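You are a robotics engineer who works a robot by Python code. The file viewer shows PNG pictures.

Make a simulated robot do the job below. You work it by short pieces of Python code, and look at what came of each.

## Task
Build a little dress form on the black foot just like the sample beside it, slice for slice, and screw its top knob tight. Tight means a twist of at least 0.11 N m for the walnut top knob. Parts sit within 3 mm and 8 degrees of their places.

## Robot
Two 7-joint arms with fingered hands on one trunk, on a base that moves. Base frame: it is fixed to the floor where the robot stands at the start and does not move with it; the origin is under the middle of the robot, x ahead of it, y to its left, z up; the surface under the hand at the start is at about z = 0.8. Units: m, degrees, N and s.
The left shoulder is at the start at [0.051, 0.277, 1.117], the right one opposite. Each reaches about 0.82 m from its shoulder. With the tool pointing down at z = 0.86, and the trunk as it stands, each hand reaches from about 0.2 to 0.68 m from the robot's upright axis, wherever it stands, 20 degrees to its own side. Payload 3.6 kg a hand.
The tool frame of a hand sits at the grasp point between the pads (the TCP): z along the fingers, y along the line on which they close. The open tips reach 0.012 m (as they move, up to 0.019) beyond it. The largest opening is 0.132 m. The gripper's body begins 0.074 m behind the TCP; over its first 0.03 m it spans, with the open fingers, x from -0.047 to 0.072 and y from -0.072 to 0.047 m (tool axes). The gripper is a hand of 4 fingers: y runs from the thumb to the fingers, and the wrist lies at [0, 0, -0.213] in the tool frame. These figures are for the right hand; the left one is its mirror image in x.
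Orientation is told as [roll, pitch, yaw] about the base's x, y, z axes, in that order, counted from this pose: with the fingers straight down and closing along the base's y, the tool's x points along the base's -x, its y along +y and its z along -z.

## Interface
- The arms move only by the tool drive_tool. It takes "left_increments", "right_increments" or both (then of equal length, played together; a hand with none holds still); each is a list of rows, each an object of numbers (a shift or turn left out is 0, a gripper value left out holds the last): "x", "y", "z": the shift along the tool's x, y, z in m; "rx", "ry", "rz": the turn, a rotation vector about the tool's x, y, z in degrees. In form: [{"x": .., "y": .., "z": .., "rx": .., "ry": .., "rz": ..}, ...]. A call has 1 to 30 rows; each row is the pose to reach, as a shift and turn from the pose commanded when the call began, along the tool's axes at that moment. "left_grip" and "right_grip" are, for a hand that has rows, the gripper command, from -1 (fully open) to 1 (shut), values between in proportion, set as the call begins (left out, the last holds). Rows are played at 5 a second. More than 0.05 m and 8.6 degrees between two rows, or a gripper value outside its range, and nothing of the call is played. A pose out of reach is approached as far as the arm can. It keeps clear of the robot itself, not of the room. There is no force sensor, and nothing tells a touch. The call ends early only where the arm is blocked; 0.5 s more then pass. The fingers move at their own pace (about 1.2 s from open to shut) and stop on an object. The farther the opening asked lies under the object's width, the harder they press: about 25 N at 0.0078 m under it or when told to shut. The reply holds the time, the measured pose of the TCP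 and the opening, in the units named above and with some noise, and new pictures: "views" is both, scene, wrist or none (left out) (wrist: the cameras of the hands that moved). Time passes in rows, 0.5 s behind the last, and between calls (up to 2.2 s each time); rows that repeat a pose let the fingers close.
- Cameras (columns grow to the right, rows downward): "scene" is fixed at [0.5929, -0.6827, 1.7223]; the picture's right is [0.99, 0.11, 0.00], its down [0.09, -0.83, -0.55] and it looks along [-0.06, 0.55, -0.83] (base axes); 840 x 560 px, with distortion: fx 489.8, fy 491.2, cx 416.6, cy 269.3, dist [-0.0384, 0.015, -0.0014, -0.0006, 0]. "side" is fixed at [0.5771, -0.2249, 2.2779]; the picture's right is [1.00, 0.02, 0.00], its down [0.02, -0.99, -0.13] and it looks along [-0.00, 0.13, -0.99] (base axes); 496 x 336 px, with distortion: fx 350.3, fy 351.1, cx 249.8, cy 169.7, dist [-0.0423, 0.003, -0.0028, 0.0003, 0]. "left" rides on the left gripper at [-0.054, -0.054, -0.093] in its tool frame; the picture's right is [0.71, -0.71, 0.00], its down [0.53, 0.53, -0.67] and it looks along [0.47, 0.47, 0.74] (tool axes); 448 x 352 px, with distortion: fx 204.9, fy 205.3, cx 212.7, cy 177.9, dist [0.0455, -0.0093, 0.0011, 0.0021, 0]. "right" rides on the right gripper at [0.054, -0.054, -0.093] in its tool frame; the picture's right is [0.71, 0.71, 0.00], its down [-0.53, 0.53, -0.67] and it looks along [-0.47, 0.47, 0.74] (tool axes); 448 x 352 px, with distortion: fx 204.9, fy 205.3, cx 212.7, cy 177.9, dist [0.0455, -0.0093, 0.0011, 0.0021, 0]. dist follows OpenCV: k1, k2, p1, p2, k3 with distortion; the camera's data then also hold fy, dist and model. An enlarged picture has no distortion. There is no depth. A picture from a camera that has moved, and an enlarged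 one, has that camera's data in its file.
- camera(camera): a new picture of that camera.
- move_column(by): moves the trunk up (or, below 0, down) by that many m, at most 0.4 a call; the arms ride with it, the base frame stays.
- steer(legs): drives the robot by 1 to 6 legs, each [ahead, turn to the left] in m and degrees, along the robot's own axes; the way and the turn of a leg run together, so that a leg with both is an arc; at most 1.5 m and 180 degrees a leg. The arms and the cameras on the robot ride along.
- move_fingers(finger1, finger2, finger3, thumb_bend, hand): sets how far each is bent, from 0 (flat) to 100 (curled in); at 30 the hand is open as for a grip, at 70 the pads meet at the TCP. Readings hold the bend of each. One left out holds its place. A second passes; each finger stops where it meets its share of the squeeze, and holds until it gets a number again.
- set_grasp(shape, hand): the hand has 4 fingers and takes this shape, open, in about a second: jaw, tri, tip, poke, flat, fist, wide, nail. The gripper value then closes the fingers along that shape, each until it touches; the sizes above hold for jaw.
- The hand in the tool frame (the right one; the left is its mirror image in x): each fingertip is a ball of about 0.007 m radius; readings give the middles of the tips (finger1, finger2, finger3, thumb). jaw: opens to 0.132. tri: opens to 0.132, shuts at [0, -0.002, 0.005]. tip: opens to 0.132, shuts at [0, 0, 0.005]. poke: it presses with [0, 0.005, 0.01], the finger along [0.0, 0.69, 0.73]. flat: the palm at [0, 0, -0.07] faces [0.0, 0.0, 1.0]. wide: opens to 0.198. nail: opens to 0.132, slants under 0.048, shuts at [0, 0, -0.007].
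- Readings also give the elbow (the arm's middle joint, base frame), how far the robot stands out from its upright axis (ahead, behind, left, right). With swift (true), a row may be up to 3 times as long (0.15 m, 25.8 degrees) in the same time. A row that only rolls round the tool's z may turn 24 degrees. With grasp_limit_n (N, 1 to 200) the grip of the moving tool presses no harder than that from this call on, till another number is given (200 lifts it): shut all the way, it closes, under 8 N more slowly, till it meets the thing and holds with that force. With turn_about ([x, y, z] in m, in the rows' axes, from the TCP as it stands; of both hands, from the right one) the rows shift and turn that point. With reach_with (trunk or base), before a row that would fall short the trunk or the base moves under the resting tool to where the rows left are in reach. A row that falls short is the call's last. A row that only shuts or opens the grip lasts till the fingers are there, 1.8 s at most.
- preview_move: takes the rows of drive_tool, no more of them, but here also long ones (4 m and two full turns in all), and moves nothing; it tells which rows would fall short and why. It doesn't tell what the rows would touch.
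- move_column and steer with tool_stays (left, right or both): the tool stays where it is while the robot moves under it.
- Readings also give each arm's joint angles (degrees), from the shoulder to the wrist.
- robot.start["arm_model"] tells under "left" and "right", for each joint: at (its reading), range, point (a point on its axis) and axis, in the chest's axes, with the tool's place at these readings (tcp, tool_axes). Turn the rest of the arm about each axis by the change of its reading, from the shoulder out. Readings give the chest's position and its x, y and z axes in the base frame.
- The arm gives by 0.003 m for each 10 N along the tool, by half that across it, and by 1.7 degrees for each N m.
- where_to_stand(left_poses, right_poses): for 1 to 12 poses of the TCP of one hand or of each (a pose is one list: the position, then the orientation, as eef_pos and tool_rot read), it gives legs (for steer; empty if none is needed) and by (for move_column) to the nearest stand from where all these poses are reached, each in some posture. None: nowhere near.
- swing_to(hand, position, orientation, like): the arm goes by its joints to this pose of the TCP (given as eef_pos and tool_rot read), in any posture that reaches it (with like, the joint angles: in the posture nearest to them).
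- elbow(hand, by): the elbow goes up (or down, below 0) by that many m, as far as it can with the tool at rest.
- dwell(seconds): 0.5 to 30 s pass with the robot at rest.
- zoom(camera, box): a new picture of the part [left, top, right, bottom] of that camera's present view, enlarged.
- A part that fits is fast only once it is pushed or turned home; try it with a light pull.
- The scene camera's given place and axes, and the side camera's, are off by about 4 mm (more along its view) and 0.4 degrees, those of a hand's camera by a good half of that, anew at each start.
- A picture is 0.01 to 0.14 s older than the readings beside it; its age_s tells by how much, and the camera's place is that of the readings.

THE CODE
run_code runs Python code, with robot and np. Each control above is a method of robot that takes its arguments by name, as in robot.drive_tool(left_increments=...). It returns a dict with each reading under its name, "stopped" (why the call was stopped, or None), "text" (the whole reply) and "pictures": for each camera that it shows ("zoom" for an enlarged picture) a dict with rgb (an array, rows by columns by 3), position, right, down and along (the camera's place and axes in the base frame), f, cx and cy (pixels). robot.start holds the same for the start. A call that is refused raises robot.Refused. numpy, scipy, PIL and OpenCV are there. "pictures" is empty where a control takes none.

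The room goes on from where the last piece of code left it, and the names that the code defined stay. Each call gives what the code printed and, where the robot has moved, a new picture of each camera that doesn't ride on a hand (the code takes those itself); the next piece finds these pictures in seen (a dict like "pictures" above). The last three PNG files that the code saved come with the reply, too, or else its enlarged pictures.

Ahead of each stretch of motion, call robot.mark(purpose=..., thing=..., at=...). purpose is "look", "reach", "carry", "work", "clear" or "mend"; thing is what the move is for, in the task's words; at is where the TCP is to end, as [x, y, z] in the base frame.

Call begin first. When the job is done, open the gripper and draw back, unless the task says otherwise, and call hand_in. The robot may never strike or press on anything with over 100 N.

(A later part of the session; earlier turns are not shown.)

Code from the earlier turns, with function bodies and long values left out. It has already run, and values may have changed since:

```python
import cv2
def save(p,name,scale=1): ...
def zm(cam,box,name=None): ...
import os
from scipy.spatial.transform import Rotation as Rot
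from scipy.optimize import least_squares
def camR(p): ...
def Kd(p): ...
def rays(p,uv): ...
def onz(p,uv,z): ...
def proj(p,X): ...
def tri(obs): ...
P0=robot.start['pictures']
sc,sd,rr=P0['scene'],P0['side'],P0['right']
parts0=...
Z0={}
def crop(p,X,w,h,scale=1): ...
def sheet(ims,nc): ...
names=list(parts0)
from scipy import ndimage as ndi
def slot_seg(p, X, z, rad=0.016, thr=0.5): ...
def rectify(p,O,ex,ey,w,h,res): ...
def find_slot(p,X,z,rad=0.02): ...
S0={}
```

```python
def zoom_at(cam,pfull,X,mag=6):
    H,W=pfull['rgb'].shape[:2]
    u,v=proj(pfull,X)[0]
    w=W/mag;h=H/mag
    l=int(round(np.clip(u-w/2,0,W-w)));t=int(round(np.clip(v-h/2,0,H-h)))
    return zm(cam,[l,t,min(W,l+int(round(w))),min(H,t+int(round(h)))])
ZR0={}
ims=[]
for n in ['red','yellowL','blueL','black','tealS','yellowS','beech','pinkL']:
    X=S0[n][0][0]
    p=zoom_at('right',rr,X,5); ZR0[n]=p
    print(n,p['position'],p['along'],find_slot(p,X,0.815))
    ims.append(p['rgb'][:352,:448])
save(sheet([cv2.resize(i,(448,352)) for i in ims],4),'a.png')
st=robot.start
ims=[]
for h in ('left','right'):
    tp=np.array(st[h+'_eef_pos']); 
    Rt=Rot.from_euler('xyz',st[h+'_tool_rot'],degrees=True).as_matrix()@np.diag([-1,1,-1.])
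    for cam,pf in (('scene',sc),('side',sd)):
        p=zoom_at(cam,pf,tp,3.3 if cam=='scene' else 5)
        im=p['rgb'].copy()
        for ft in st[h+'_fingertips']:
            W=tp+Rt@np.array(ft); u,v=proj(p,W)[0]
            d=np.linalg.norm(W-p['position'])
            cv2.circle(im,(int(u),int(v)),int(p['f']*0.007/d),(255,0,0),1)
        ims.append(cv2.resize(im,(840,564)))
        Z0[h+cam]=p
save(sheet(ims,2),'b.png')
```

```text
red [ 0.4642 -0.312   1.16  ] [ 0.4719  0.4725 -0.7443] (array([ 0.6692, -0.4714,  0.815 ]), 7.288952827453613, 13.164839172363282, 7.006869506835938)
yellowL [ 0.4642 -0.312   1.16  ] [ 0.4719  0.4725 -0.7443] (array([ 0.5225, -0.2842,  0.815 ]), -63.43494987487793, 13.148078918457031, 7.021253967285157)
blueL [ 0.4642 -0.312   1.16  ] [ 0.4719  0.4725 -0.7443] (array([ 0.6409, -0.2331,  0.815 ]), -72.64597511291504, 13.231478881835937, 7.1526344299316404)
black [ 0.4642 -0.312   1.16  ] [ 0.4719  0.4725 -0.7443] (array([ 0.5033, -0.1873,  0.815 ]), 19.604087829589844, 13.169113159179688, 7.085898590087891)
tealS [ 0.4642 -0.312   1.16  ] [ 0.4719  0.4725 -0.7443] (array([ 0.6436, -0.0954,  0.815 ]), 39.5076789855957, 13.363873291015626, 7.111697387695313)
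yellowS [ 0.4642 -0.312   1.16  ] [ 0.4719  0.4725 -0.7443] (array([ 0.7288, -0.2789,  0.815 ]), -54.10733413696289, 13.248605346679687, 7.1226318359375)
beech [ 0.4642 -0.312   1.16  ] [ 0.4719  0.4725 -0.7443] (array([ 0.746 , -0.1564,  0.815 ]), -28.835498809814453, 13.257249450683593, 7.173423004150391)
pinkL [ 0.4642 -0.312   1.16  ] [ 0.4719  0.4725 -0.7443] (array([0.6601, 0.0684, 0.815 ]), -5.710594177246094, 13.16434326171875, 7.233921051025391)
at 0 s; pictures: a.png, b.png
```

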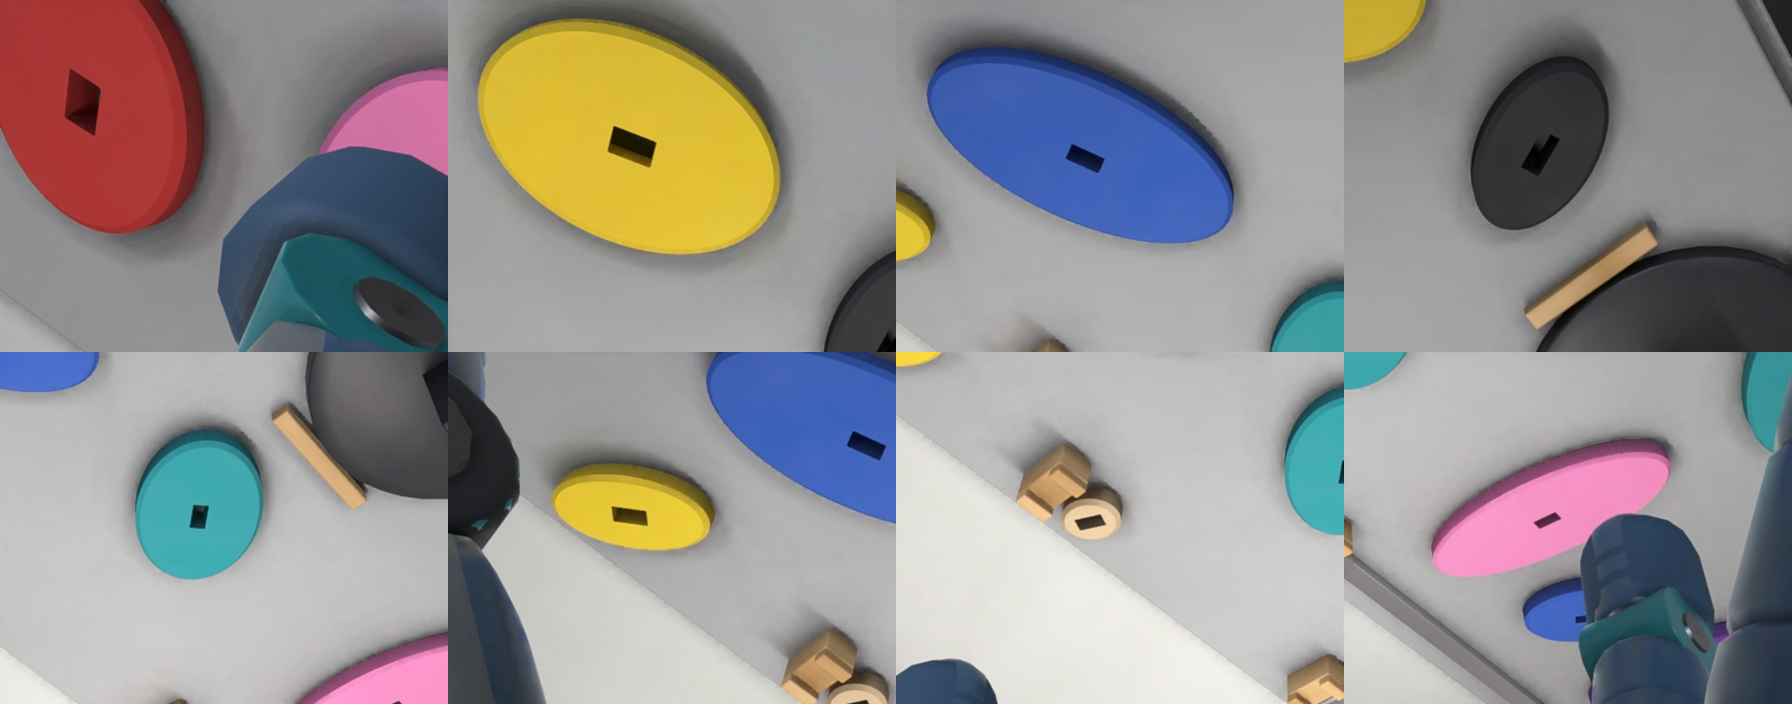

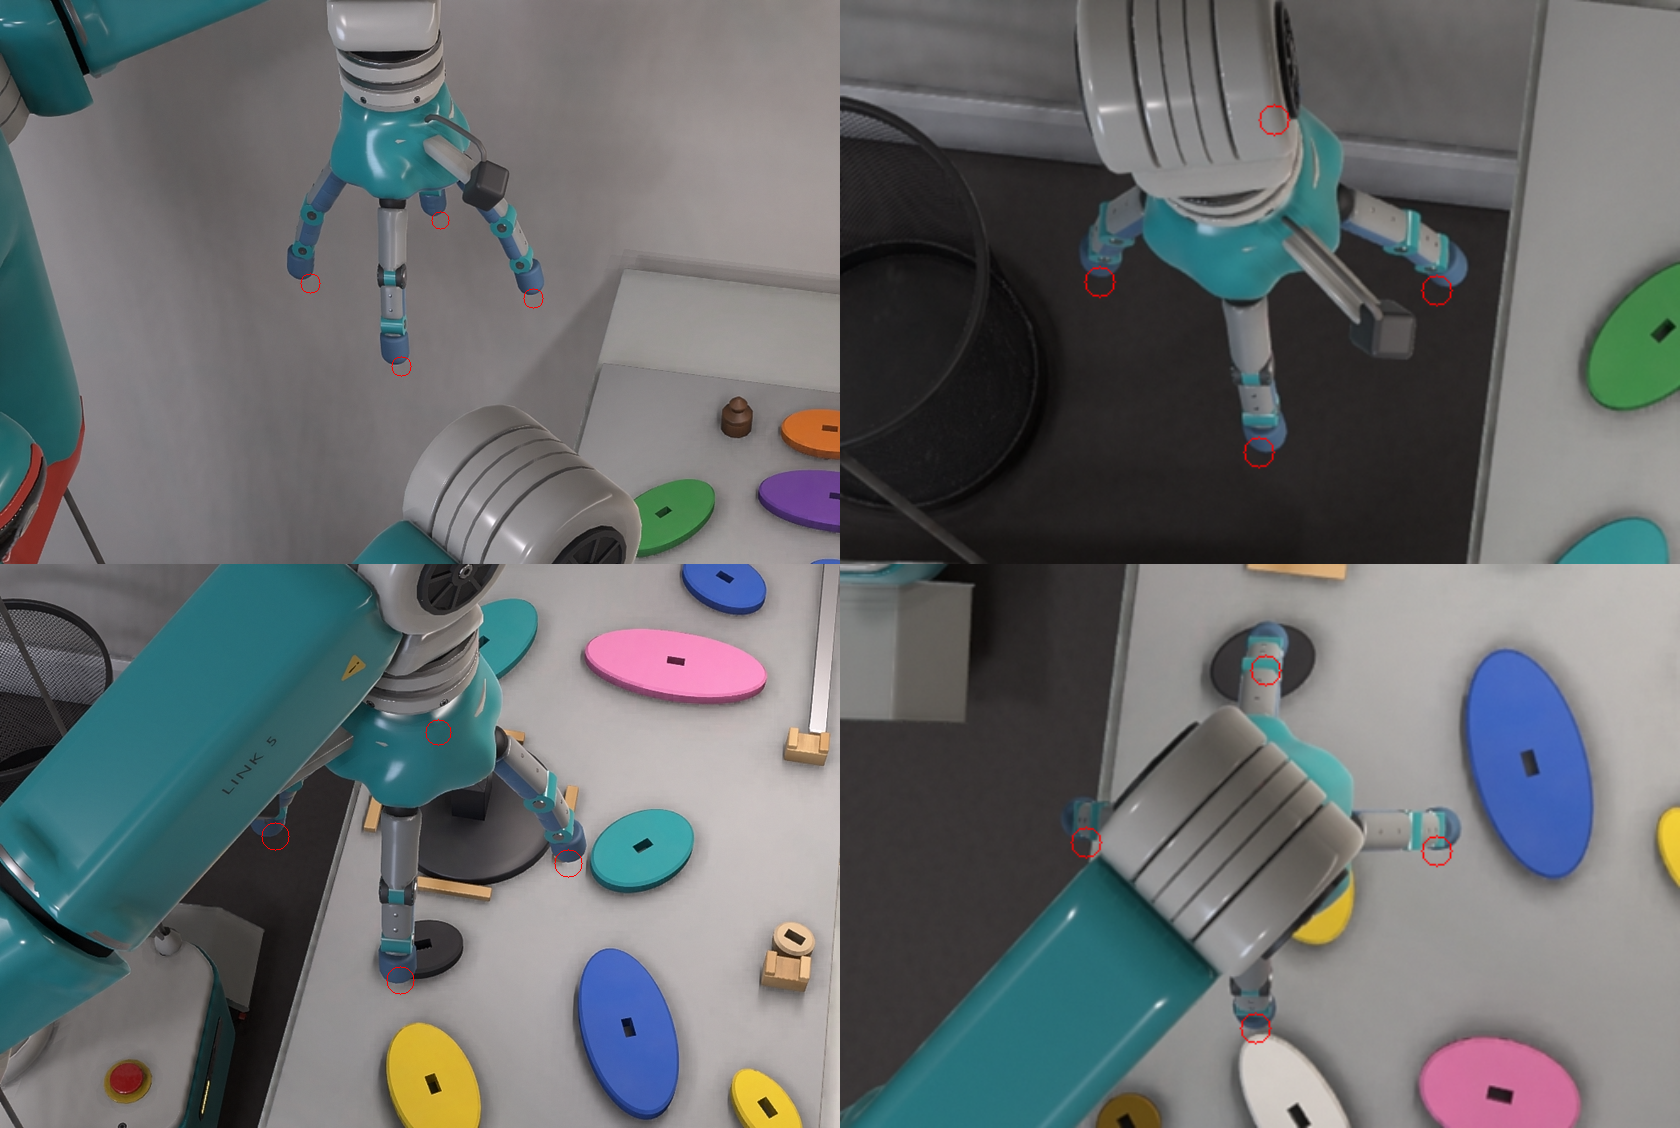

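```python
D0=np.diag([-1,1,-1.])
def rpy2R(r): return Rot.from_euler('xyz',r,degrees=True).as_matrix()@D0
def R2rpy(R): return Rot.from_matrix(R@D0).as_euler('xyz',degrees=True)
CAL={k:np.zeros(6) for k in ('scene','side','left','right')}
def corr(p,cam,d=None):
    d=CAL[cam] if d is None else d
    R=camR(p)
    q=dict(p); q['position']=np.array(p['position'])+R.T@d[:3]
    R2=Rot.from_rotvec(d[3:]).as_matrix()@R
    q['right'],q['down'],q['along']=R2
    return q
def pj(p,X):
    Y=(np.asarray(X,float).reshape(-1,3)-np.array(p['position']))@np.array([p['right'],p['down'],p['along']]).T
    return np.c_[Y[:,0]/Y[:,2]*p['f']+p['cx'],Y[:,1]/Y[:,2]*p.get('fy',p['f'])+p['cy']]
def lite(p): return {k:v for k,v in p.items() if k!='rgb'}
OBS=[]  # (name, cam, pic, uv, sigma_px)
bad={('tealL','scene'),('yellowL','side'),('black','scene'),('black','side')}
for n in names[:-1]:
    for cam,p,s in (('scene',Z0[n][1],S0[n][0]),('side',Z0[n][2],S0[n][1])):
        if (n,cam) in bad: continue
        OBS.append((n,cam,lite(p),proj(p,s[0])[0],0.7))
for n,p in ZR0.items():
    s=find_slot(p,S0[n][0][0],0.815); OBS.append((n,'right',lite(p),proj(p,s[0])[0],0.7))
SL=names[:15]
def BA(OBS,extra=None,verbose=True):
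    pn=sorted({o[0] for o in OBS}); cams=list(CAL)
    X0=[]
    for n in pn:
        o=[o for o in OBS if o[0]==n]
        X0.append(PTS[n] if n in PTS else onz(o[0][2],[o[0][3]],0.815)[0])
    x0=np.r_[np.concatenate([CAL[c] for c in cams]),np.ravel(X0),0.815]
    def f(x):
        d={c:x[6*i:6*i+6] for i,c in enumerate(cams)}
        X=dict(zip(pn,x[24:-1].reshape(-1,3)))
        r=[]
        for n,cam,p,uv,s in OBS: r+=list((pj(corr(p,cam,d[cam]),X[n])[0]-uv)/s)
        for c in cams:
            k=1 if c in('scene','side') else 0.55
            r+=list(d[c][:3]/(k*np.array([.004,.004,.007])))+list(d[c][3:]/(k*np.radians(0.4)))
        for n in pn:
            if n in SL: r.append((X[n][2]-x[-1])/0.0001)
        if extra: r+=list(extra(d,X,x[-1]))
        return np.array(r)
    s=least_squares(f,x0,x_scale=0.001,loss='soft_l1',f_scale=3)
    x=s.x
    for i,c in enumerate(cams): CAL[c]=x[6*i:6*i+6].copy()
    for n,X in zip(pn,x[24:-1].reshape(-1,3)): PTS[n]=X.copy()
    C=np.linalg.pinv(s.jac.T@s.jac)
    if verbose:
        print('rms',np.sqrt(np.mean(s.fun[:2*len(OBS)]**2)),'ztop',x[-1],'+-',np.sqrt(C[-1,-1]))
        for i,c in enumerate(cams): print(c,CAL[c][:3]*1000,np.degrees(CAL[c][3:]),'sd',np.sqrt(np.diag(C)[6*i:6*i+3])*1000)
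    return s
PTS={}
s=BA(OBS)
for n in PTS: print(n,PTS[n])
a=zm('scene',[470,140,610,233]);b=zm('scene',[450,190,590,283]);c=zm('side',[258,84,341,140]);d=zm('side',[258,120,341,176]);e=zm('side',[205,145,288,201]);f_=zm('right',[245,115,320,174])
RODP=(a,b,c,d,e,f_)
save(np.vstack([np.hstack([a['rgb'],b['rgb']])]),'a.png')
save(np.hstack([c['rgb'][:330],d['rgb'][:330],e['rgb'][:330]]),'b.png')
save(f_,'c.png',2)
print([q['rgb'].shape for q in RODP])
```

```text
rms 0.11332139229890578 ztop 0.8224937999632725 +- 0.00442075776953364
scene [-1.4544  2.4706  0.9189] [ 0.3494 -0.1346 -0.2176] sd [2.8763 2.3058 3.9545]
side [-0.068   0.8135 -1.3877] [0.4059 0.1152 0.3673] sd [3.6396 3.5501 5.9732]
left [-0. -0.  0.] [-0. -0.  0.] sd [2.2  2.2  3.85]
right [0.3354 0.921  0.9549] [ 0.006  -0.0397 -0.0233] sd [2.0215 2.0601 3.3503]
beech [ 0.7401 -0.1586  0.8227]
black [ 0.503  -0.1886  0.8225]
blueL [ 0.6375 -0.2334  0.8225]
blueS [0.6899 0.146  0.8225]
brass [ 0.4454 -0.4153  0.8197]
green [0.548  0.2074 0.8225]
orange [0.6743 0.3144 0.8225]
pinkL [0.6563 0.0617 0.8225]
pinkS [ 0.627  -0.3938  0.8225]
purpleL [0.6821 0.2386 0.8225]
purpleS [ 0.4998 -0.4974  0.8225]
red [ 0.6652 -0.4664  0.8225]
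spacer [ 0.5637 -0.5175  0.8503]
tealL [0.5152 0.0642 0.8225]
tealS [ 0.6401 -0.0987  0.8225]
white [ 0.529  -0.4073  0.8225]
yellowL [ 0.5217 -0.2834  0.8225]
yellowS [ 0.7234 -0.2782  0.8225]
[(564, 840, 3), (564, 840, 3), (331, 496, 3), (331, 496, 3), (331, 496, 3), (352, 448, 3)]
at 0 s; pictures: a.png, b.png, c.png
```

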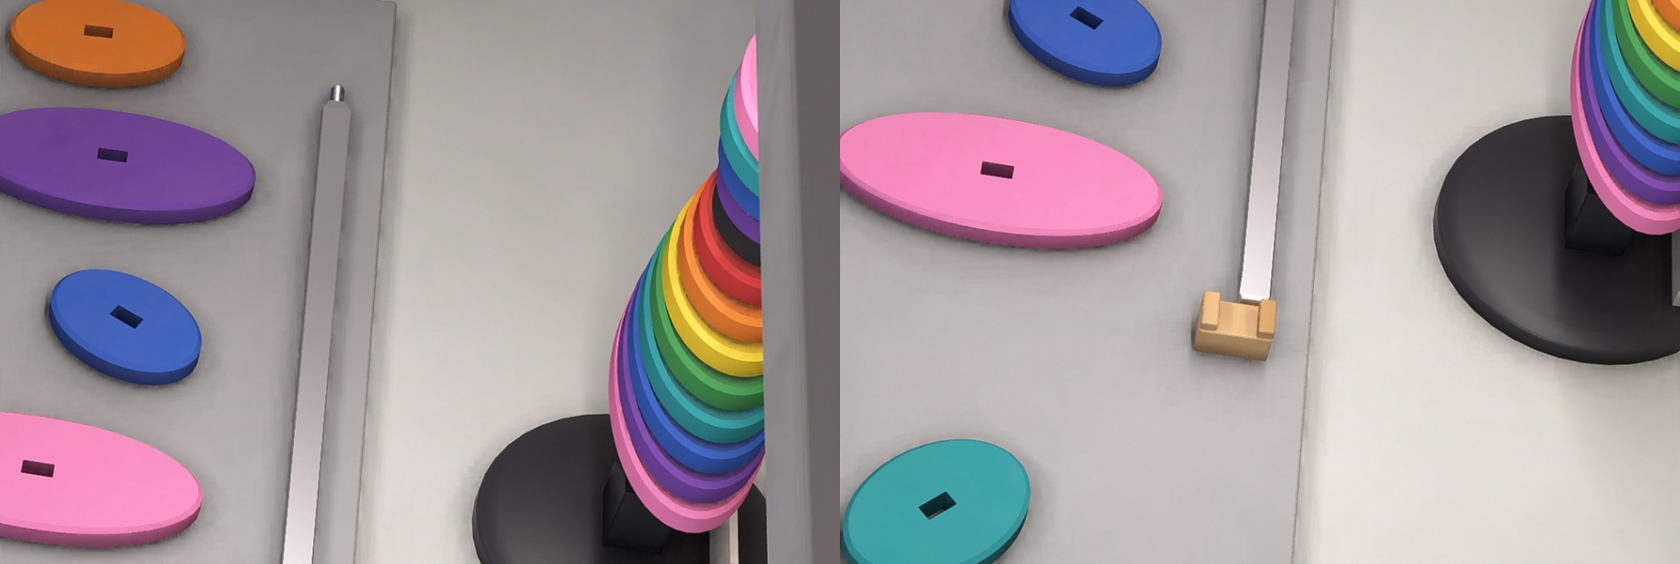

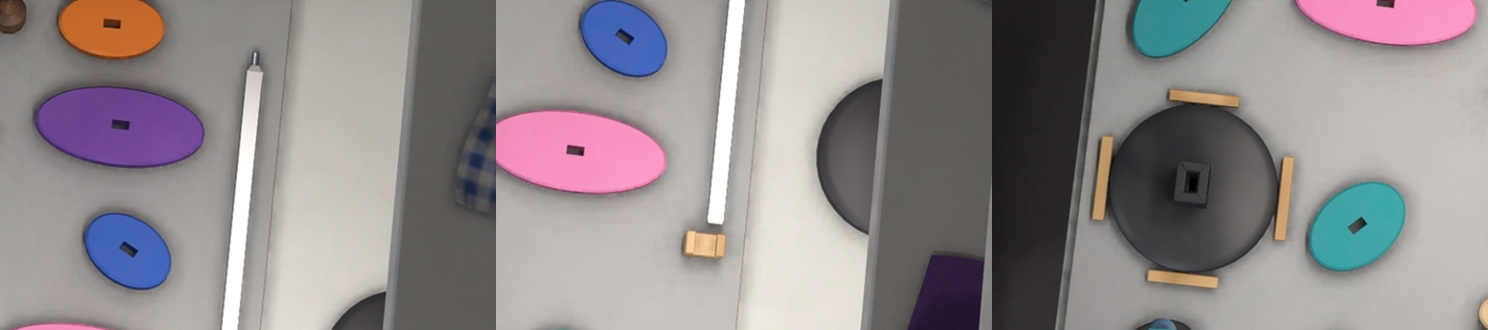

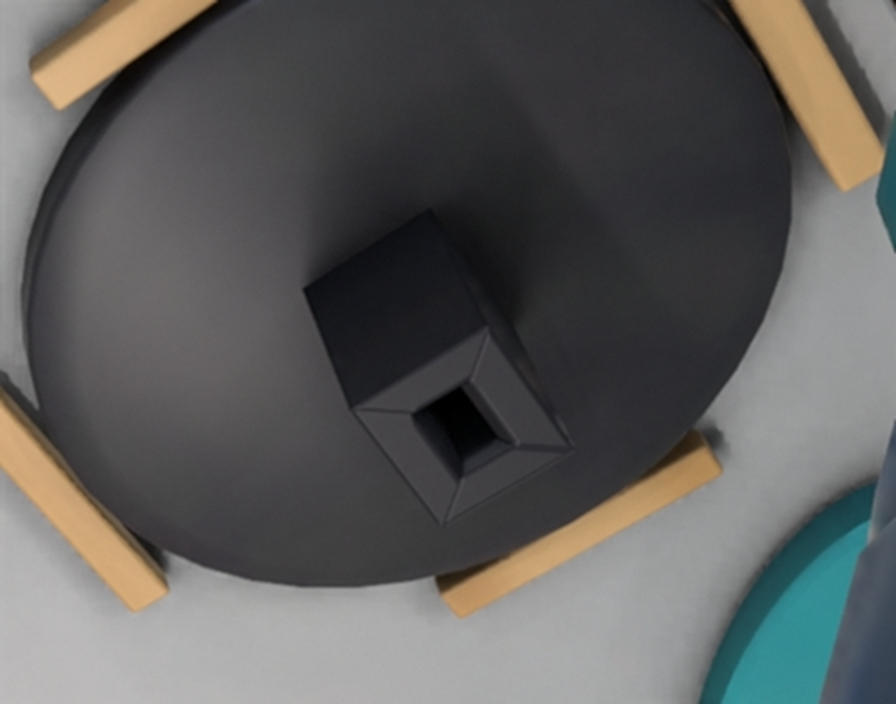

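```python
A,B,C_,D_,E_,F_=[corr(p,c) for p,c in zip(RODP,['scene','scene','side','side','side','right'])]
print('stud tip',tri([(A,(338.5,87)),(C_,(255.5,51))]))
print('shoulder L',tri([(A,(322.5,109)),(C_,(246.5,70))]),'R',tri([(A,(351.5,110)),(C_,(263,71))]))
print('bottom',tri([(B,(1255-840,294)),(D_,(715.5-496,221))]))
for nm,uf,ue in [('c1',(352/2,410/2),(1207-992,208)),('c2',(488/2,326/2),(1174-992,205)),('c3',(573/2,447/2),(1178-992,161)),('c4',(443/2,523/2),(1211-992,164))]:
    print(nm,tri([(F_,uf),(E_,ue)]))
print(onz(F_,np.array([(352,410),(488,326),(573,447),(443,523),(413,413),(467,380),(516,445),(461,477)])/2,0.86))
SC=corr(sc,'scene');SD=corr(sd,'side')
print('base front',onz(SC,[(333,381),(329,413),(347,298)],0.12),onz(SD,[(200,142),(199,210)],0.12))
print('cabinet bottom',onz(SC,[(372,528),(525,558)],0.0))
print('shelf edge rays', )
for z in (1.15,1.2,1.25,1.3,1.35): print(z,onz(SC,[(597,100),(603,430)],z)[:,:2].ravel(),onz(SD,[(326,100),(316,260)],z)[:,:2].ravel())
pick=[0.772,0.155,0.815,0,0,85.5]
Rins=np.array([[0,0,-1.],[-np.sin(np.radians(-4.5)),np.cos(np.radians(-4.5)),0],[np.cos(np.radians(-4.5)),np.sin(np.radians(-4.5)),0]]).T
print(np.linalg.det(Rins),R2rpy(Rins))
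ins=[0.527,-0.075,0.96]+list(R2rpy(Rins))
for ps in ([pick],[ins],[pick,ins]):
    print(robot.where_to_stand(left_poses=ps)['text'])
```

```text
stud tip (array([0.7814, 0.3003, 0.8127]), array([0.0003, 0.0003]))
shoulder L (array([0.7746, 0.2856, 0.8128]), array([0.0002, 0.0002])) R (array([0.7867, 0.2847, 0.8143]), array([0.0001, 0.0001]))
bottom (array([0.758 , 0.0141, 0.8176]), array([0.0001, 0.0001]))
c1 (array([ 0.5337, -0.0927,  0.86  ]), array([0.0015, 0.0015]))
c2 (array([ 0.5115, -0.0917,  0.8611]), array([0.001, 0.001]))
c3 (array([ 0.5137, -0.0609,  0.8568]), array([0.0002, 0.0002]))
c4 (array([ 0.5359, -0.062 ,  0.8559]), array([0.0009, 0.0009]))
[[ 0.5323 -0.092   0.86  ]
 [ 0.5106 -0.0905  0.86  ]
 [ 0.513  -0.0635  0.86  ]
 [ 0.5342 -0.065   0.86  ]
 [ 0.5263 -0.0853  0.86  ]
 [ 0.5177 -0.0847  0.86  ]
 [ 0.5187 -0.0698  0.86  ]
 [ 0.5276 -0.0705  0.86  ]]
base front [[ 0.2468 -0.1201  0.12  ]
 [ 0.2548 -0.2298  0.12  ]
 [ 0.2362  0.2063  0.12  ]] [[ 0.2482  0.2086  0.12  ]
 [ 0.2621 -0.2148  0.12  ]]
cabinet bottom [[ 0.4358 -0.5417  0.    ]
 [ 0.9146 -0.577   0.    ]]
shelf edge rays
1.15 [ 0.8423  0.0871  0.7903 -0.5104] [ 0.8184  0.1563  0.7895 -0.3661]
1.2 [ 0.8204  0.0195  0.7729 -0.5257] [ 0.8077  0.1394  0.7801 -0.3599]
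1.25 [ 0.7984 -0.0482  0.7555 -0.5409] [ 0.797   0.1225  0.7707 -0.3536]
1.3 [ 0.7764 -0.1158  0.7381 -0.5562] [ 0.7864  0.1055  0.7613 -0.3474]
1.35 [ 0.7544 -0.1835  0.7206 -0.5714] [ 0.7757  0.0886  0.7519 -0.3412]
solution.py:74: UserWarning: Gimbal lock detected. Setting third angle to zero since it is not possible to uniquely determine all angles.
0.9999999999999999 [ -4.5 -90.    0. ]
legs: [[0.0, -18.4], [0.2372, 0.0], [0.0, 18.4]]
by: -0.1
legs: []
by: -0.1
legs: [[0.0, -33.7], [0.2704, 0.0], [0.0, 18.7]]
by: 0.1
at 0 s; pictures: scene, side
```

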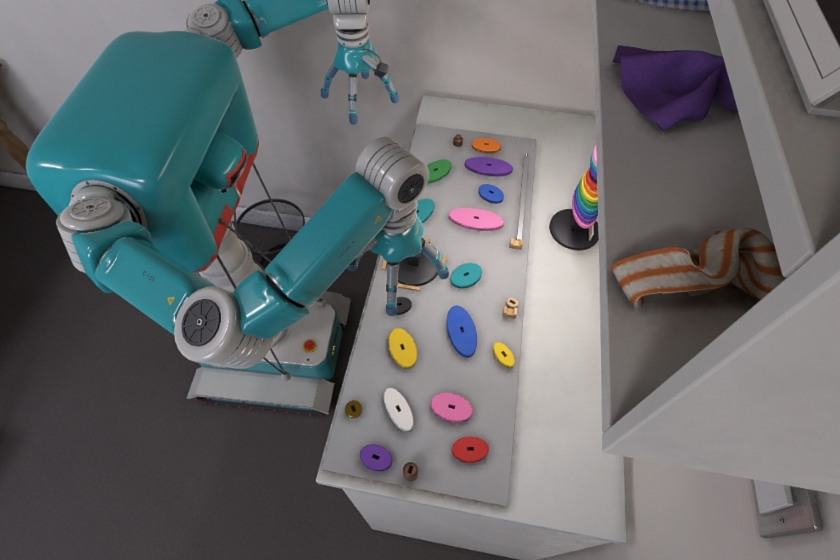

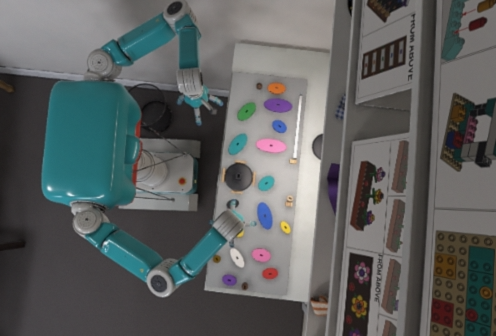

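```python
AM=robot.start['arm_model']
def fk(h,q,full=False):
    m=AM[h]; T=np.eye(4); pts=[]
    for i in range(7):
        a=np.array(m['axis'][i]);a/=np.linalg.norm(a);p=np.array(m['point'][i])
        pts.append(T[:3,:3]@p+T[:3,3])
        R=Rot.from_rotvec(a*np.radians(q[i]-m['at'][i])).as_matrix()
        M=np.eye(4);M[:3,:3]=R;M[:3,3]=p-R@p;T=T@M
    P=T[:3,:3]@np.array(m['tcp'])+T[:3,3];R=T[:3,:3]@np.array(m['tool_axes']).T
    return (P,R,np.array(pts)) if full else (P,R)
CH0=(np.array(robot.start['chest position']),np.array(robot.start['chest axes']).T)
def ik(h,P,R,q0,chest,w=1e-4):
    cp,cR=chest; Pc=cR.T@(np.array(P)-cp);Rc=cR.T@R
    rg=np.array(AM[h]['range'])
    def f(q):
        p,r=fk(h,q)
        return np.r_[(p-Pc),0.2*Rot.from_matrix(r@Rc.T).as_rotvec(),w*np.radians(q-q0)]
    s=least_squares(f,np.clip(q0,rg[:,0]+.01,rg[:,1]-.01),bounds=(rg[:,0],rg[:,1]))
    return s.x,np.linalg.norm(s.fun[:6])
def chest_at(a,c): return (CH0[0]+[a,0,c],CH0[1])
def Rz(d): return Rot.from_euler('z',d,degrees=True).as_matrix()
def Rdown(yaw): return Rz(yaw)@D0
qL=np.array(robot.start['left_joint angles']);qR=np.array(robot.start['right_joint angles'])
def follow(h,q,poses,chest,n=8):
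    P,R=fk(h,q);P=chest[1]@P+chest[0];R=chest[1]@R
    for P1,R1 in poses:
        rv=Rot.from_matrix(R1@R.T).as_rotvec();emax=0
        for t in np.linspace(0,1,n+1)[1:]:
            q,e=ik(h,P+t*(np.array(P1)-P),Rot.from_rotvec(rv*t).as_matrix()@R,q,chest);emax=max(emax,e)
        P,R=np.array(P1),R1
        print(h,np.round(P,3),np.round(q,0),'err %.4f'%emax,'elbow',np.round(chest[1]@fk(h,q,True)[2][3]+chest[0],2))
    return q
q=follow('left',qL,[([0.599,0.152,0.90],Rdown(85.3)),([0.599,0.152,0.815],Rdown(85.3)),([0.55,0.152,0.95],Rdown(85.3)),([0.527,-0.078,1.02],Rins),([0.527,-0.078,0.96],Rins)],chest_at(0,0))
def rows_from(P0,R0,poses):
    out=[]
    for P,R in poses:
        d=R0.T@(np.array(P)-P0);rv=np.degrees(Rot.from_matrix(R0.T@R).as_rotvec())
        out.append(dict(x=float(d[0]),y=float(d[1]),z=float(d[2]),rx=float(rv[0]),ry=float(rv[1]),rz=float(rv[2])))
    return out
st=robot.start
PL,RL=np.array(st['left_eef_pos']),rpy2R(st['left_tool_rot'])
for poses in ([([0.599,0.152,0.90],Rdown(85.3)),([0.599,0.152,0.815],Rdown(85.3)),([0.55,0.152,0.95],Rdown(85.3)),([0.527,-0.078,1.02],Rins),([0.527,-0.078,0.96],Rins)],
              [([0.599,0.152,0.90],Rdown(85.3)),([0.769,0.152,0.815],Rdown(85.3))]):
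    print(robot.preview_move(left_increments=rows_from(PL,RL,poses))['text'])
```

```text
left [0.599 0.152 0.9  ] [ 86.  30. -67.  54. -95.  92.  36.] err 0.0000 elbow [0.36 0.32 1.1 ]
left [0.599 0.152 0.815] [ 80.  26. -70.  50. -98.  84.  34.] err 0.0000 elbow [0.36 0.31 1.06]
left [0.55  0.152 0.95 ] [ 87.  38. -65.  73. -91.  97.  48.] err 0.0000 elbow [0.35 0.36 1.13]
left [ 0.527 -0.078  1.02 ] [ 115.    8. -109.   97. -158.   95.   41.] err 0.0000 elbow [0.33 0.16 1.2 ]
left [ 0.527 -0.078  0.96 ] [ 109.    2. -114.   93. -162.   96.   45.] err 0.0000 elbow [0.34 0.15 1.16]
every row is in reach
left fingertips at the last pose, as now bent (base frame): [[0.532, -0.078, 1.035], [0.537, -0.005, 0.962], [0.532, -0.078, 0.889], [0.526, -0.151, 0.962]]
left hand would fall short: row 2 (row 2: the arm is stretched; short by 0.142 m and 0.0 degrees; no clear posture reaches the last pose from here; it does with the base 0.2 m ahead and 0.0 to the left; with reach_with the robot looks for a place from which the rows are in reach)
left fingertips at the last pose, as now bent (base frame): [[0.774, 0.226, 0.812], [0.696, 0.159, 0.812], [0.763, 0.08, 0.812], [0.841, 0.147, 0.812]]
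at 0 s; pictures: scene, side
```

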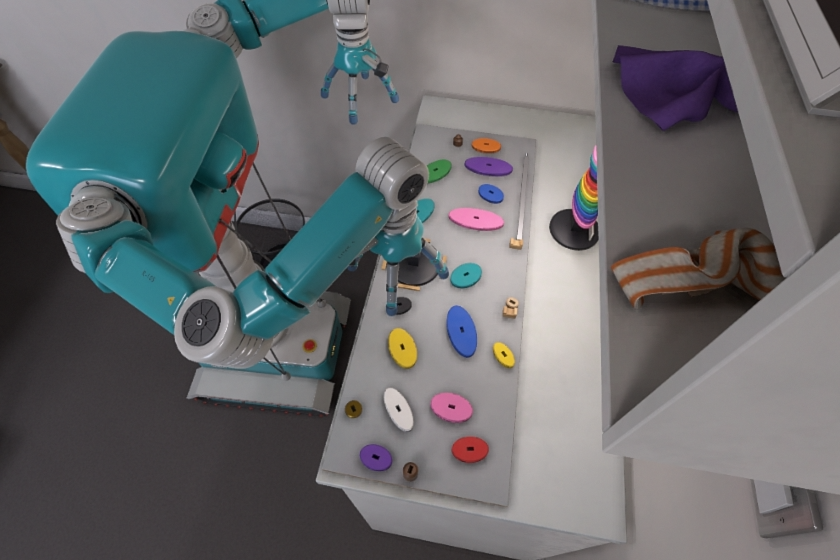

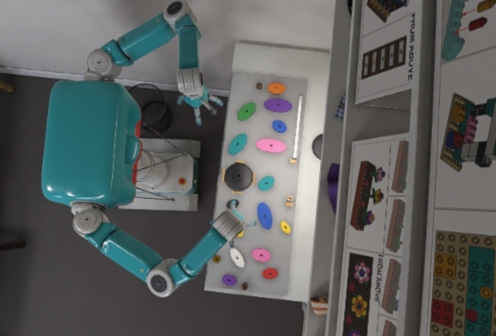

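```python
for a in (0.0,0.04,0.08,0.12,0.16):
  for c in (0,0.1):
    poses=[([0.609,0.152,0.90],Rdown(85.3)),([0.609,0.152,0.815],Rdown(85.3)),([0.55,0.152,0.93],Rdown(85.3)),([0.527-a,-0.078,1.03-c],Rins),([0.527-a,-0.078,0.965-c],Rins)]
    print(a,c,robot.preview_move(left_increments=rows_from(PL,RL,poses))['text'].split('\n')[0][:330])
# slice outline fit (sizes and thickness)
def bil(im,uv):
    return np.stack([ndi.map_coordinates(im[...,k],[uv[...,1],uv[...,0]],order=1,mode='nearest') for k in range(3)],-1)
def ell_fit(p,X,z,yaw):
    im=rectify(p,[X[0],X[1],z],[1,0,0],[0,1,0],901,901,0.0002).astype(float)
    hsv=cv2.cvtColor(im.astype(np.uint8),cv2.COLOR_RGB2HSV).astype(float)
    c=np.median(im[450-45:450+45,450-45:450+45].reshape(-1,3),0)
    if c.max()-c.min()>25: m=(hsv[...,1]>0.55*255*(c.max()-c.min())/c.max())
    else: m=np.abs(im.mean(2)-c.mean())<25
    m=ndi.binary_fill_holes(ndi.binary_opening(m,iterations=3))
    lab,n=ndi.label(m);m=lab==lab[450,450]
    cs=max(cv2.findContours(m.astype(np.uint8),cv2.RETR_EXTERNAL,cv2.CHAIN_APPROX_NONE)[0],key=len)
    (cx,cy),(w,h),an=cv2.fitEllipse(cs)
    return np.array([cx-450,cy-450])*0.2,h*0.2,w*0.2,(an+90+90)%180-90
SZ={}
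for n in SL:
    p=corr(Z0[n][2],'side') if n not in('yellowL','black') else corr(ZR0[n],'right')
    SZ[n]=ell_fit(p,PTS[n],PTS[n][2]-0.002,0);print(n,SZ[n])
```

```text
0.0 0 every row is in reach
0.0 0.1 left hand would fall short: row 4, 5 (row 4: the arm would meet the robot's body; short by 0.004 m and 2.0 degrees; the last pose is in reach with the trunk moved by -0.05 m; with reach_with the robot looks for a place from which the rows are in reach)
0.04 0 every row is in reach
0.04 0.1 left hand would fall short: row 4, 5 (row 4: the arm would meet the robot's body; short by 0.015 m and 8.0 degrees; the last pose is in reach with the trunk moved by -0.05 m; with reach_with the robot looks for a place from which the rows are in reach)
0.08 0 left hand would fall short: row 4, 5 (row 4: the arm would meet the robot's body; short by 0.018 m and 8.0 degrees; another posture of the arm reaches the last pose; with reach_with the robot looks for a place from which the rows are in reach)
0.08 0.1 left hand would fall short: row 4, 5 (row 4: the arm would meet the robot's body; short by 0.022 m and 10.0 degrees; the last pose is in reach with the trunk moved by -0.1 m; with reach_with the robot looks for a place from which the rows are in reach)
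0.12 0 left hand would fall short: row 4, 5 (row 4: the arm would meet the robot's body; short by 0.037 m and 15.0 degrees; the last pose is in reach with the trunk moved by -0.25 m; with reach_with the robot looks for a place from which the rows are in reach)
0.12 0.1 left hand would fall short: row 4, 5 (row 4: the arm would meet the robot's body; short by 0.04 m and 19.0 degrees; the last pose is in reach with the trunk moved by -0.35 m; with reach_with the robot looks for a place from which the rows are in reach)
0.16 0 left hand would fall short: row 4, 5 (row 4: the arm would meet the robot's body; short by 0.06 m and 24.0 degrees; the last pose is in reach with the trunk moved by 0.1 m; with reach_with the robot looks for a place from which the rows are in reach)
0.16 0.1 left hand would fall short: row 4, 5 (row 4: the arm would meet the robot's body; short by 0.059 m and 25.0 degrees; the last pose is in reach with the trunk moved by 0.05 m; with reach_with the robot looks for a place from which the rows are in reach)
pinkL (array([-0.1647, -0.56  ]), 132.6669921875, 59.99860229492188, -5.83251953125)
purpleL (array([-0.3258, -0.8873]), 124.19498291015626, 59.984082031250004, -4.80462646484375)
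blueL (array([-0.2641, -0.107 ]), 115.36046142578125, 57.1143798828125, -72.74320411682129)
tealL (array([-0.0954, -0.6961]), 107.96120605468751, 56.555902099609376, 53.578765869140625)
green (array([-0.0904, -1.0547]), 98.40579223632812, 55.06761474609375, 47.49797058105469)
yellowL (array([-0.3409, -0.1372]), 87.56524047851563, 52.76349487304688, -63.62055206298828)
orange (array([-0.3269, -1.0049]), 78.76658935546875, 50.815576171875, -2.8708267211914062)
red (array([-0.2393,  0.4202]), 66.17223510742188, 45.12754821777344, 7.564262390136719)
black (array([-1.5891, -1.2847]), 58.09220581054688, 38.007824707031254, 24.17279815673828)
purpleS (array([0.0458, 0.5242]), 59.89287109375, 43.29411315917969, -13.434684753417969)
blueS (array([-0.3336, -0.7435]), 68.16913452148438, 49.28530578613282, -34.469791412353516)
tealS (array([-0.1507, -0.3709]), 75.91005249023438, 53.605401611328126, 40.16764831542969)
pinkS (array([0.0298, 0.3373]), 80.55267333984375, 53.19539794921875, -11.009368896484375)
white (array([-0.0978,  0.3136]), 87.35189208984376, 38.34929504394531, -56.07099533081055)
yellowS (array([-0.4983,  0.0366]), 58.42472534179688, 32.90003356933594, -53.97370147705078)
at 0 s; pictures: scene, side
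```

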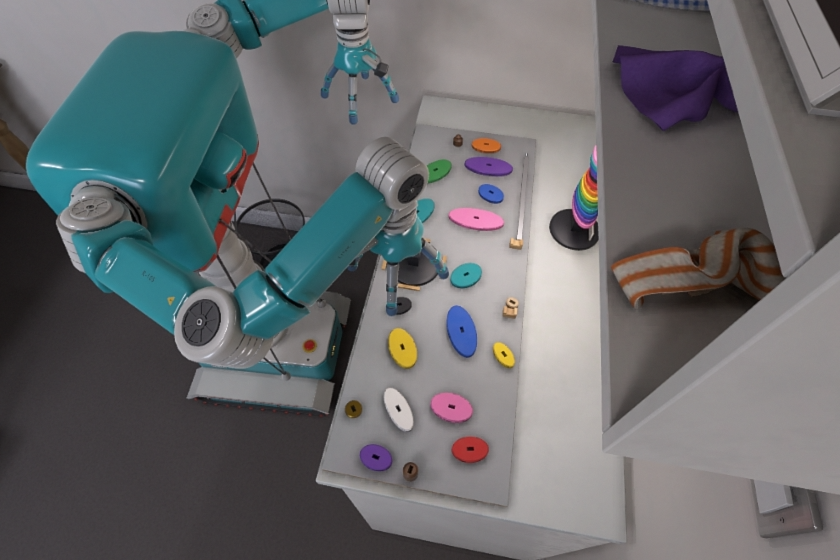

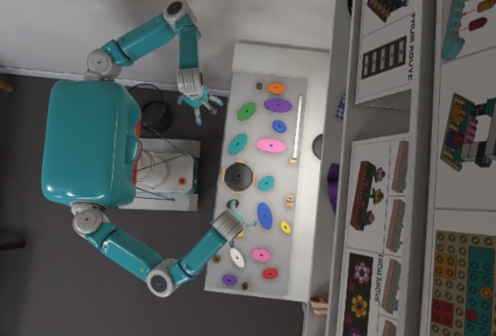

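```python
from scipy.interpolate import CubicSpline, PchipInterpolator
ST=dict(robot.start)
def upd(r):
    for k,v in r.items():
        if k!='pictures': ST[k]=v
    return r
def pose(h): return np.array(ST[h+'_eef_pos'],float),rpy2R(ST[h+'_tool_rot'])
def show(h=None):
    for k in ([h] if h else ['left','right']):
        print(k,ST[k+'_eef_pos'],ST[k+'_tool_rot'],'w',ST[k+'_grip_width'],ST[k+'_shape'],'bend',ST[k+'_bend'],'q',ST[k+'_joint angles'])
    print('t',ST['time_s'],'stopped',ST['stopped'],'base',ST['robot x, y, heading'],'chest',ST['chest position'])
def gval(w): return float(np.clip(1-2*w/0.132,-1,1))
def path(P0,R0,wps,step=0.04,astep=7.5,n=None,ease=True,blend=0.025):
    # polyline with rounded corners, sampled with ease in/out
    Ps=[np.array(P0,float)]+[np.array(w[0],float) for w in wps];Rs=[R0]+[w[1] for w in wps]
    dP=[];dR=[];cost=[]
    for i in range(len(wps)):
        rv=Rot.from_matrix(Rs[i+1]@Rs[i].T).as_rotvec()
        sp=wps[i][2] if len(wps[i])>2 else step
        cost.append(max(np.linalg.norm(Ps[i+1]-Ps[i])/sp,np.degrees(np.linalg.norm(rv))/astep,1e-3));dR.append(rv)
    cum=np.r_[0,np.cumsum(cost)];T=cum[-1]
    def at(s):
        i=min(np.searchsorted(cum,s,side='right')-1,len(cost)-1);t=(s-cum[i])/cost[i]
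        return Ps[i]+t*(Ps[i+1]-Ps[i]),Rot.from_rotvec(dR[i]*t).as_matrix()@Rs[i]
    N=n or int(np.ceil(T+(1.0 if ease and T>1.5 else 0)))
    N=max(N,1)
    if ease and N>=3:
        wt=np.ones(N);wt[0]=0.6;wt[-1]=0.45
    else: wt=np.ones(N)
    ss=np.cumsum(wt)/wt.sum()*T
    return [at(min(s,T)) for s in ss]
def drive(L=None,R=None,gl=None,gr=None,dry=False,step=0.04,astep=7.5,hold=0,**kw):
    paths={}
    for h,w in (('left',L),('right',R)):
        if w is not None: paths[h]=path(*pose(h),w,step,astep)
    N=max(len(p) for p in paths.values())
    args={}
    for h,w,g in (('left',L,gl),('right',R,gr)):
        if w is None: continue
        p=path(*pose(h),w,step,astep,n=N); p=p+[p[-1]]*hold
        args[h+'_increments']=rows_from(*pose(h),p)
        if g is not None and not dry: args[h+'_grip']=g
    if dry:
        t=robot.preview_move(**args)['text'];print(N,'rows:',[l for l in t.split('\n') if 'fingertips' not in l]);return
    r=upd(robot.drive_tool(**args,**kw))
    if r['stopped']: print('STOPPED',r['stopped'])
    return r
Lw=[([0.609,0.152,0.89],Rdown(85.3))];Rw=[([0.49,-0.29,0.97],Rdown(0))]
drive(Lw,Rw,dry=True)
robot.mark(purpose='reach',thing='rod',at=[0.769,0.152,0.82])
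upd(robot.set_grasp(shape='nail',hand='left'));print(ST['left_fingertips'],ST['left_bend'])
r=drive(Lw,Rw,gl=gval(0.023));show();print(ST['left_fingertips']);print(r['text'])
l=robot.camera(camera='left')['pictures']['left']; save(l,'l.png',2)
```

```text
13 rows: ['every row is in reach']
[[-0.0943, -0.0001, -0.0081], [0.0006, 0.0734, 0.0054], [0.0944, 0.0001, -0.0075], [0.0004, -0.0733, 0.0049]] [7.0, 30.0, 7.0, 22.0]
left [0.6077, 0.1524, 0.8922] [-0.1, -0.4, 85.3] w 0.0227 nail bend [9.0, 69.0, 9.0, 57.0] q [90.5, 29.1, -77.0, 49.9, -86.7, 87.4, 33.8]
right [0.4892, -0.2892, 0.9714] [0.0, 0.1, 0.0] w 0.1319 jaw bend [30.0, 30.0, 30.0, 30.0] q [81.1, 64.9, -60.8, 96.6, 96.0, -98.3, -40.4]
t 4.8 stopped None base [0.0018, 0.0014, 0.1] chest [0.0116, 0.0008, 1.0956]
[[-0.0919, 0.0005, -0.0061], [0.0004, 0.0176, -0.0066], [0.0921, 0.0005, -0.0055], [0.0002, -0.0182, -0.006]]
time_s: 4.8
left_eef_pos: [0.6077, 0.1524, 0.8922]
left_tool_rot: [-0.1, -0.4, 85.3]
left_grip_width: 0.0227
left_shape: nail
left_bend: [9.0, 69.0, 9.0, 57.0]
left_fingertips: [[-0.0919, 0.0005, -0.0061], [0.0004, 0.0176, -0.0066], [0.0921, 0.0005, -0.0055], [0.0002, -0.0182, -0.006]]
left_joint angles: [90.5, 29.1, -77.0, 49.9, -86.7, 87.4, 33.8]
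left_elbow: [0.3628, 0.3083, 1.1199]
right_eef_pos: [0.4892, -0.2892, 0.9714]
right_tool_rot: [0.0, 0.1, 0.0]
right_grip_width: 0.1319
right_shape: jaw
right_bend: [30.0, 30.0, 30.0, 30.0]
right_fingertips: [[0.0722, -0.0002, 0.0054], [0.0001, 0.0719, 0.0047], [-0.0726, -0.0005, 0.005], [0.0001, -0.0732, 0.0049]]
right_joint angles: [81.1, 64.9, -60.8, 96.6, 96.0, -98.3, -40.4]
right_elbow: [0.2816, -0.4877, 1.1449]
left joints allow a turn about the tool's z of: [200.0, -140.0]
right joints allow a turn about the tool's z of: [210.0, -130.0]
trunk travel left (down, up): [-0.375, 0.301]
robot x, y, heading: [0.0018, 0.0014, 0.1]
stands out: [0.691, 0.25, 0.377, 0.556]
chest position: [0.0116, 0.0008, 1.0956]
chest axes: [[0.9987, 0.0, -0.0513], [0.0, 1.0, 0.0], [0.0513, 0.0, 0.9987]]
at 5 s; pictures: scene, side, l.png
```

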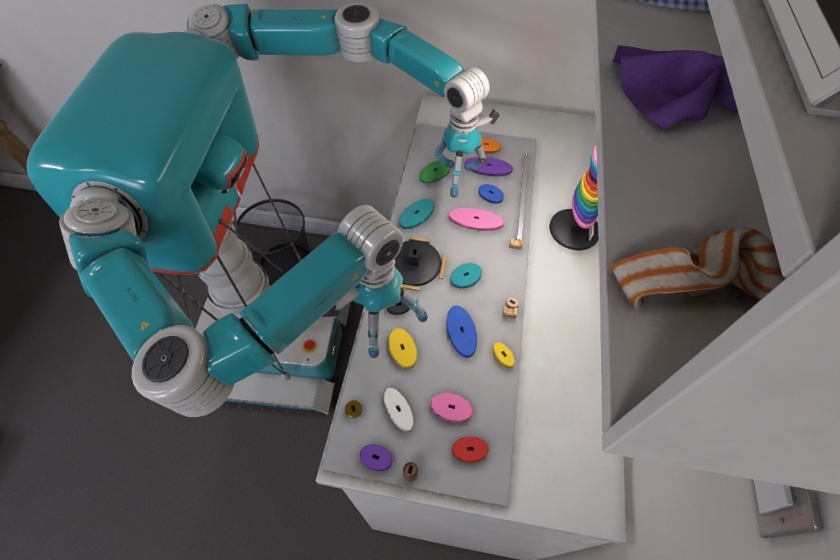

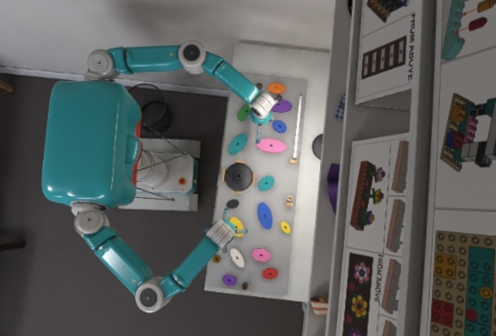

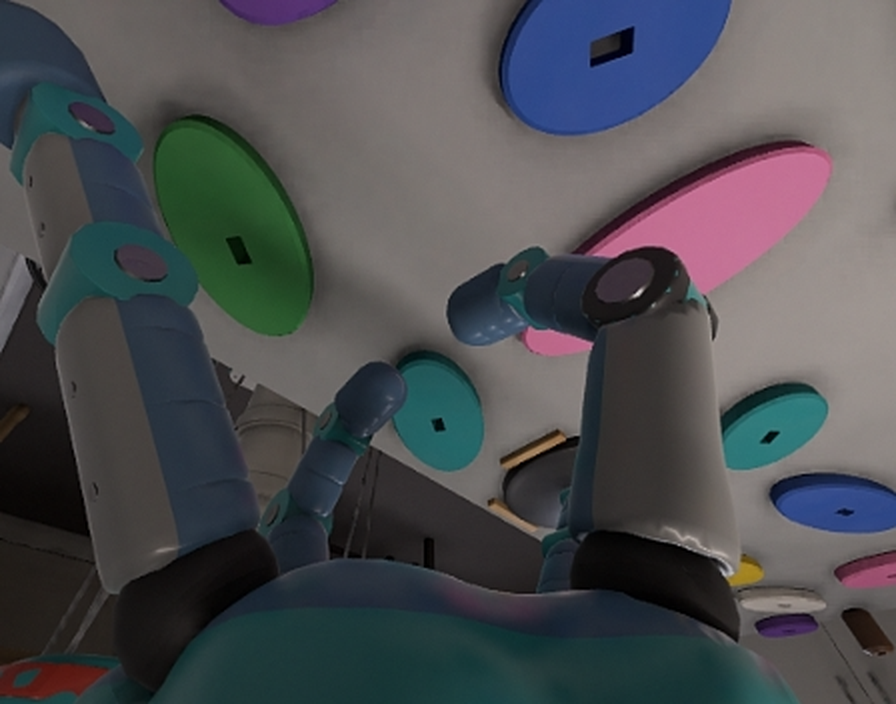

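```python
rr=robot.camera(camera='right')['pictures']['right']; save(rr,'r.png',2)
sc=robot.camera(camera='scene')['pictures']['scene']
PL,RL=pose('left')
a=zoom_at('scene',corr(sc,'scene'),PL+[0,0,0.01],6);save(a,'a.png',1.5)
b=zoom_at('left',l,PL+[0,0,0.006],3.5);save(b,'b.png',2)
```

```text
at 5 s; pictures: r.png, a.png, b.png
```

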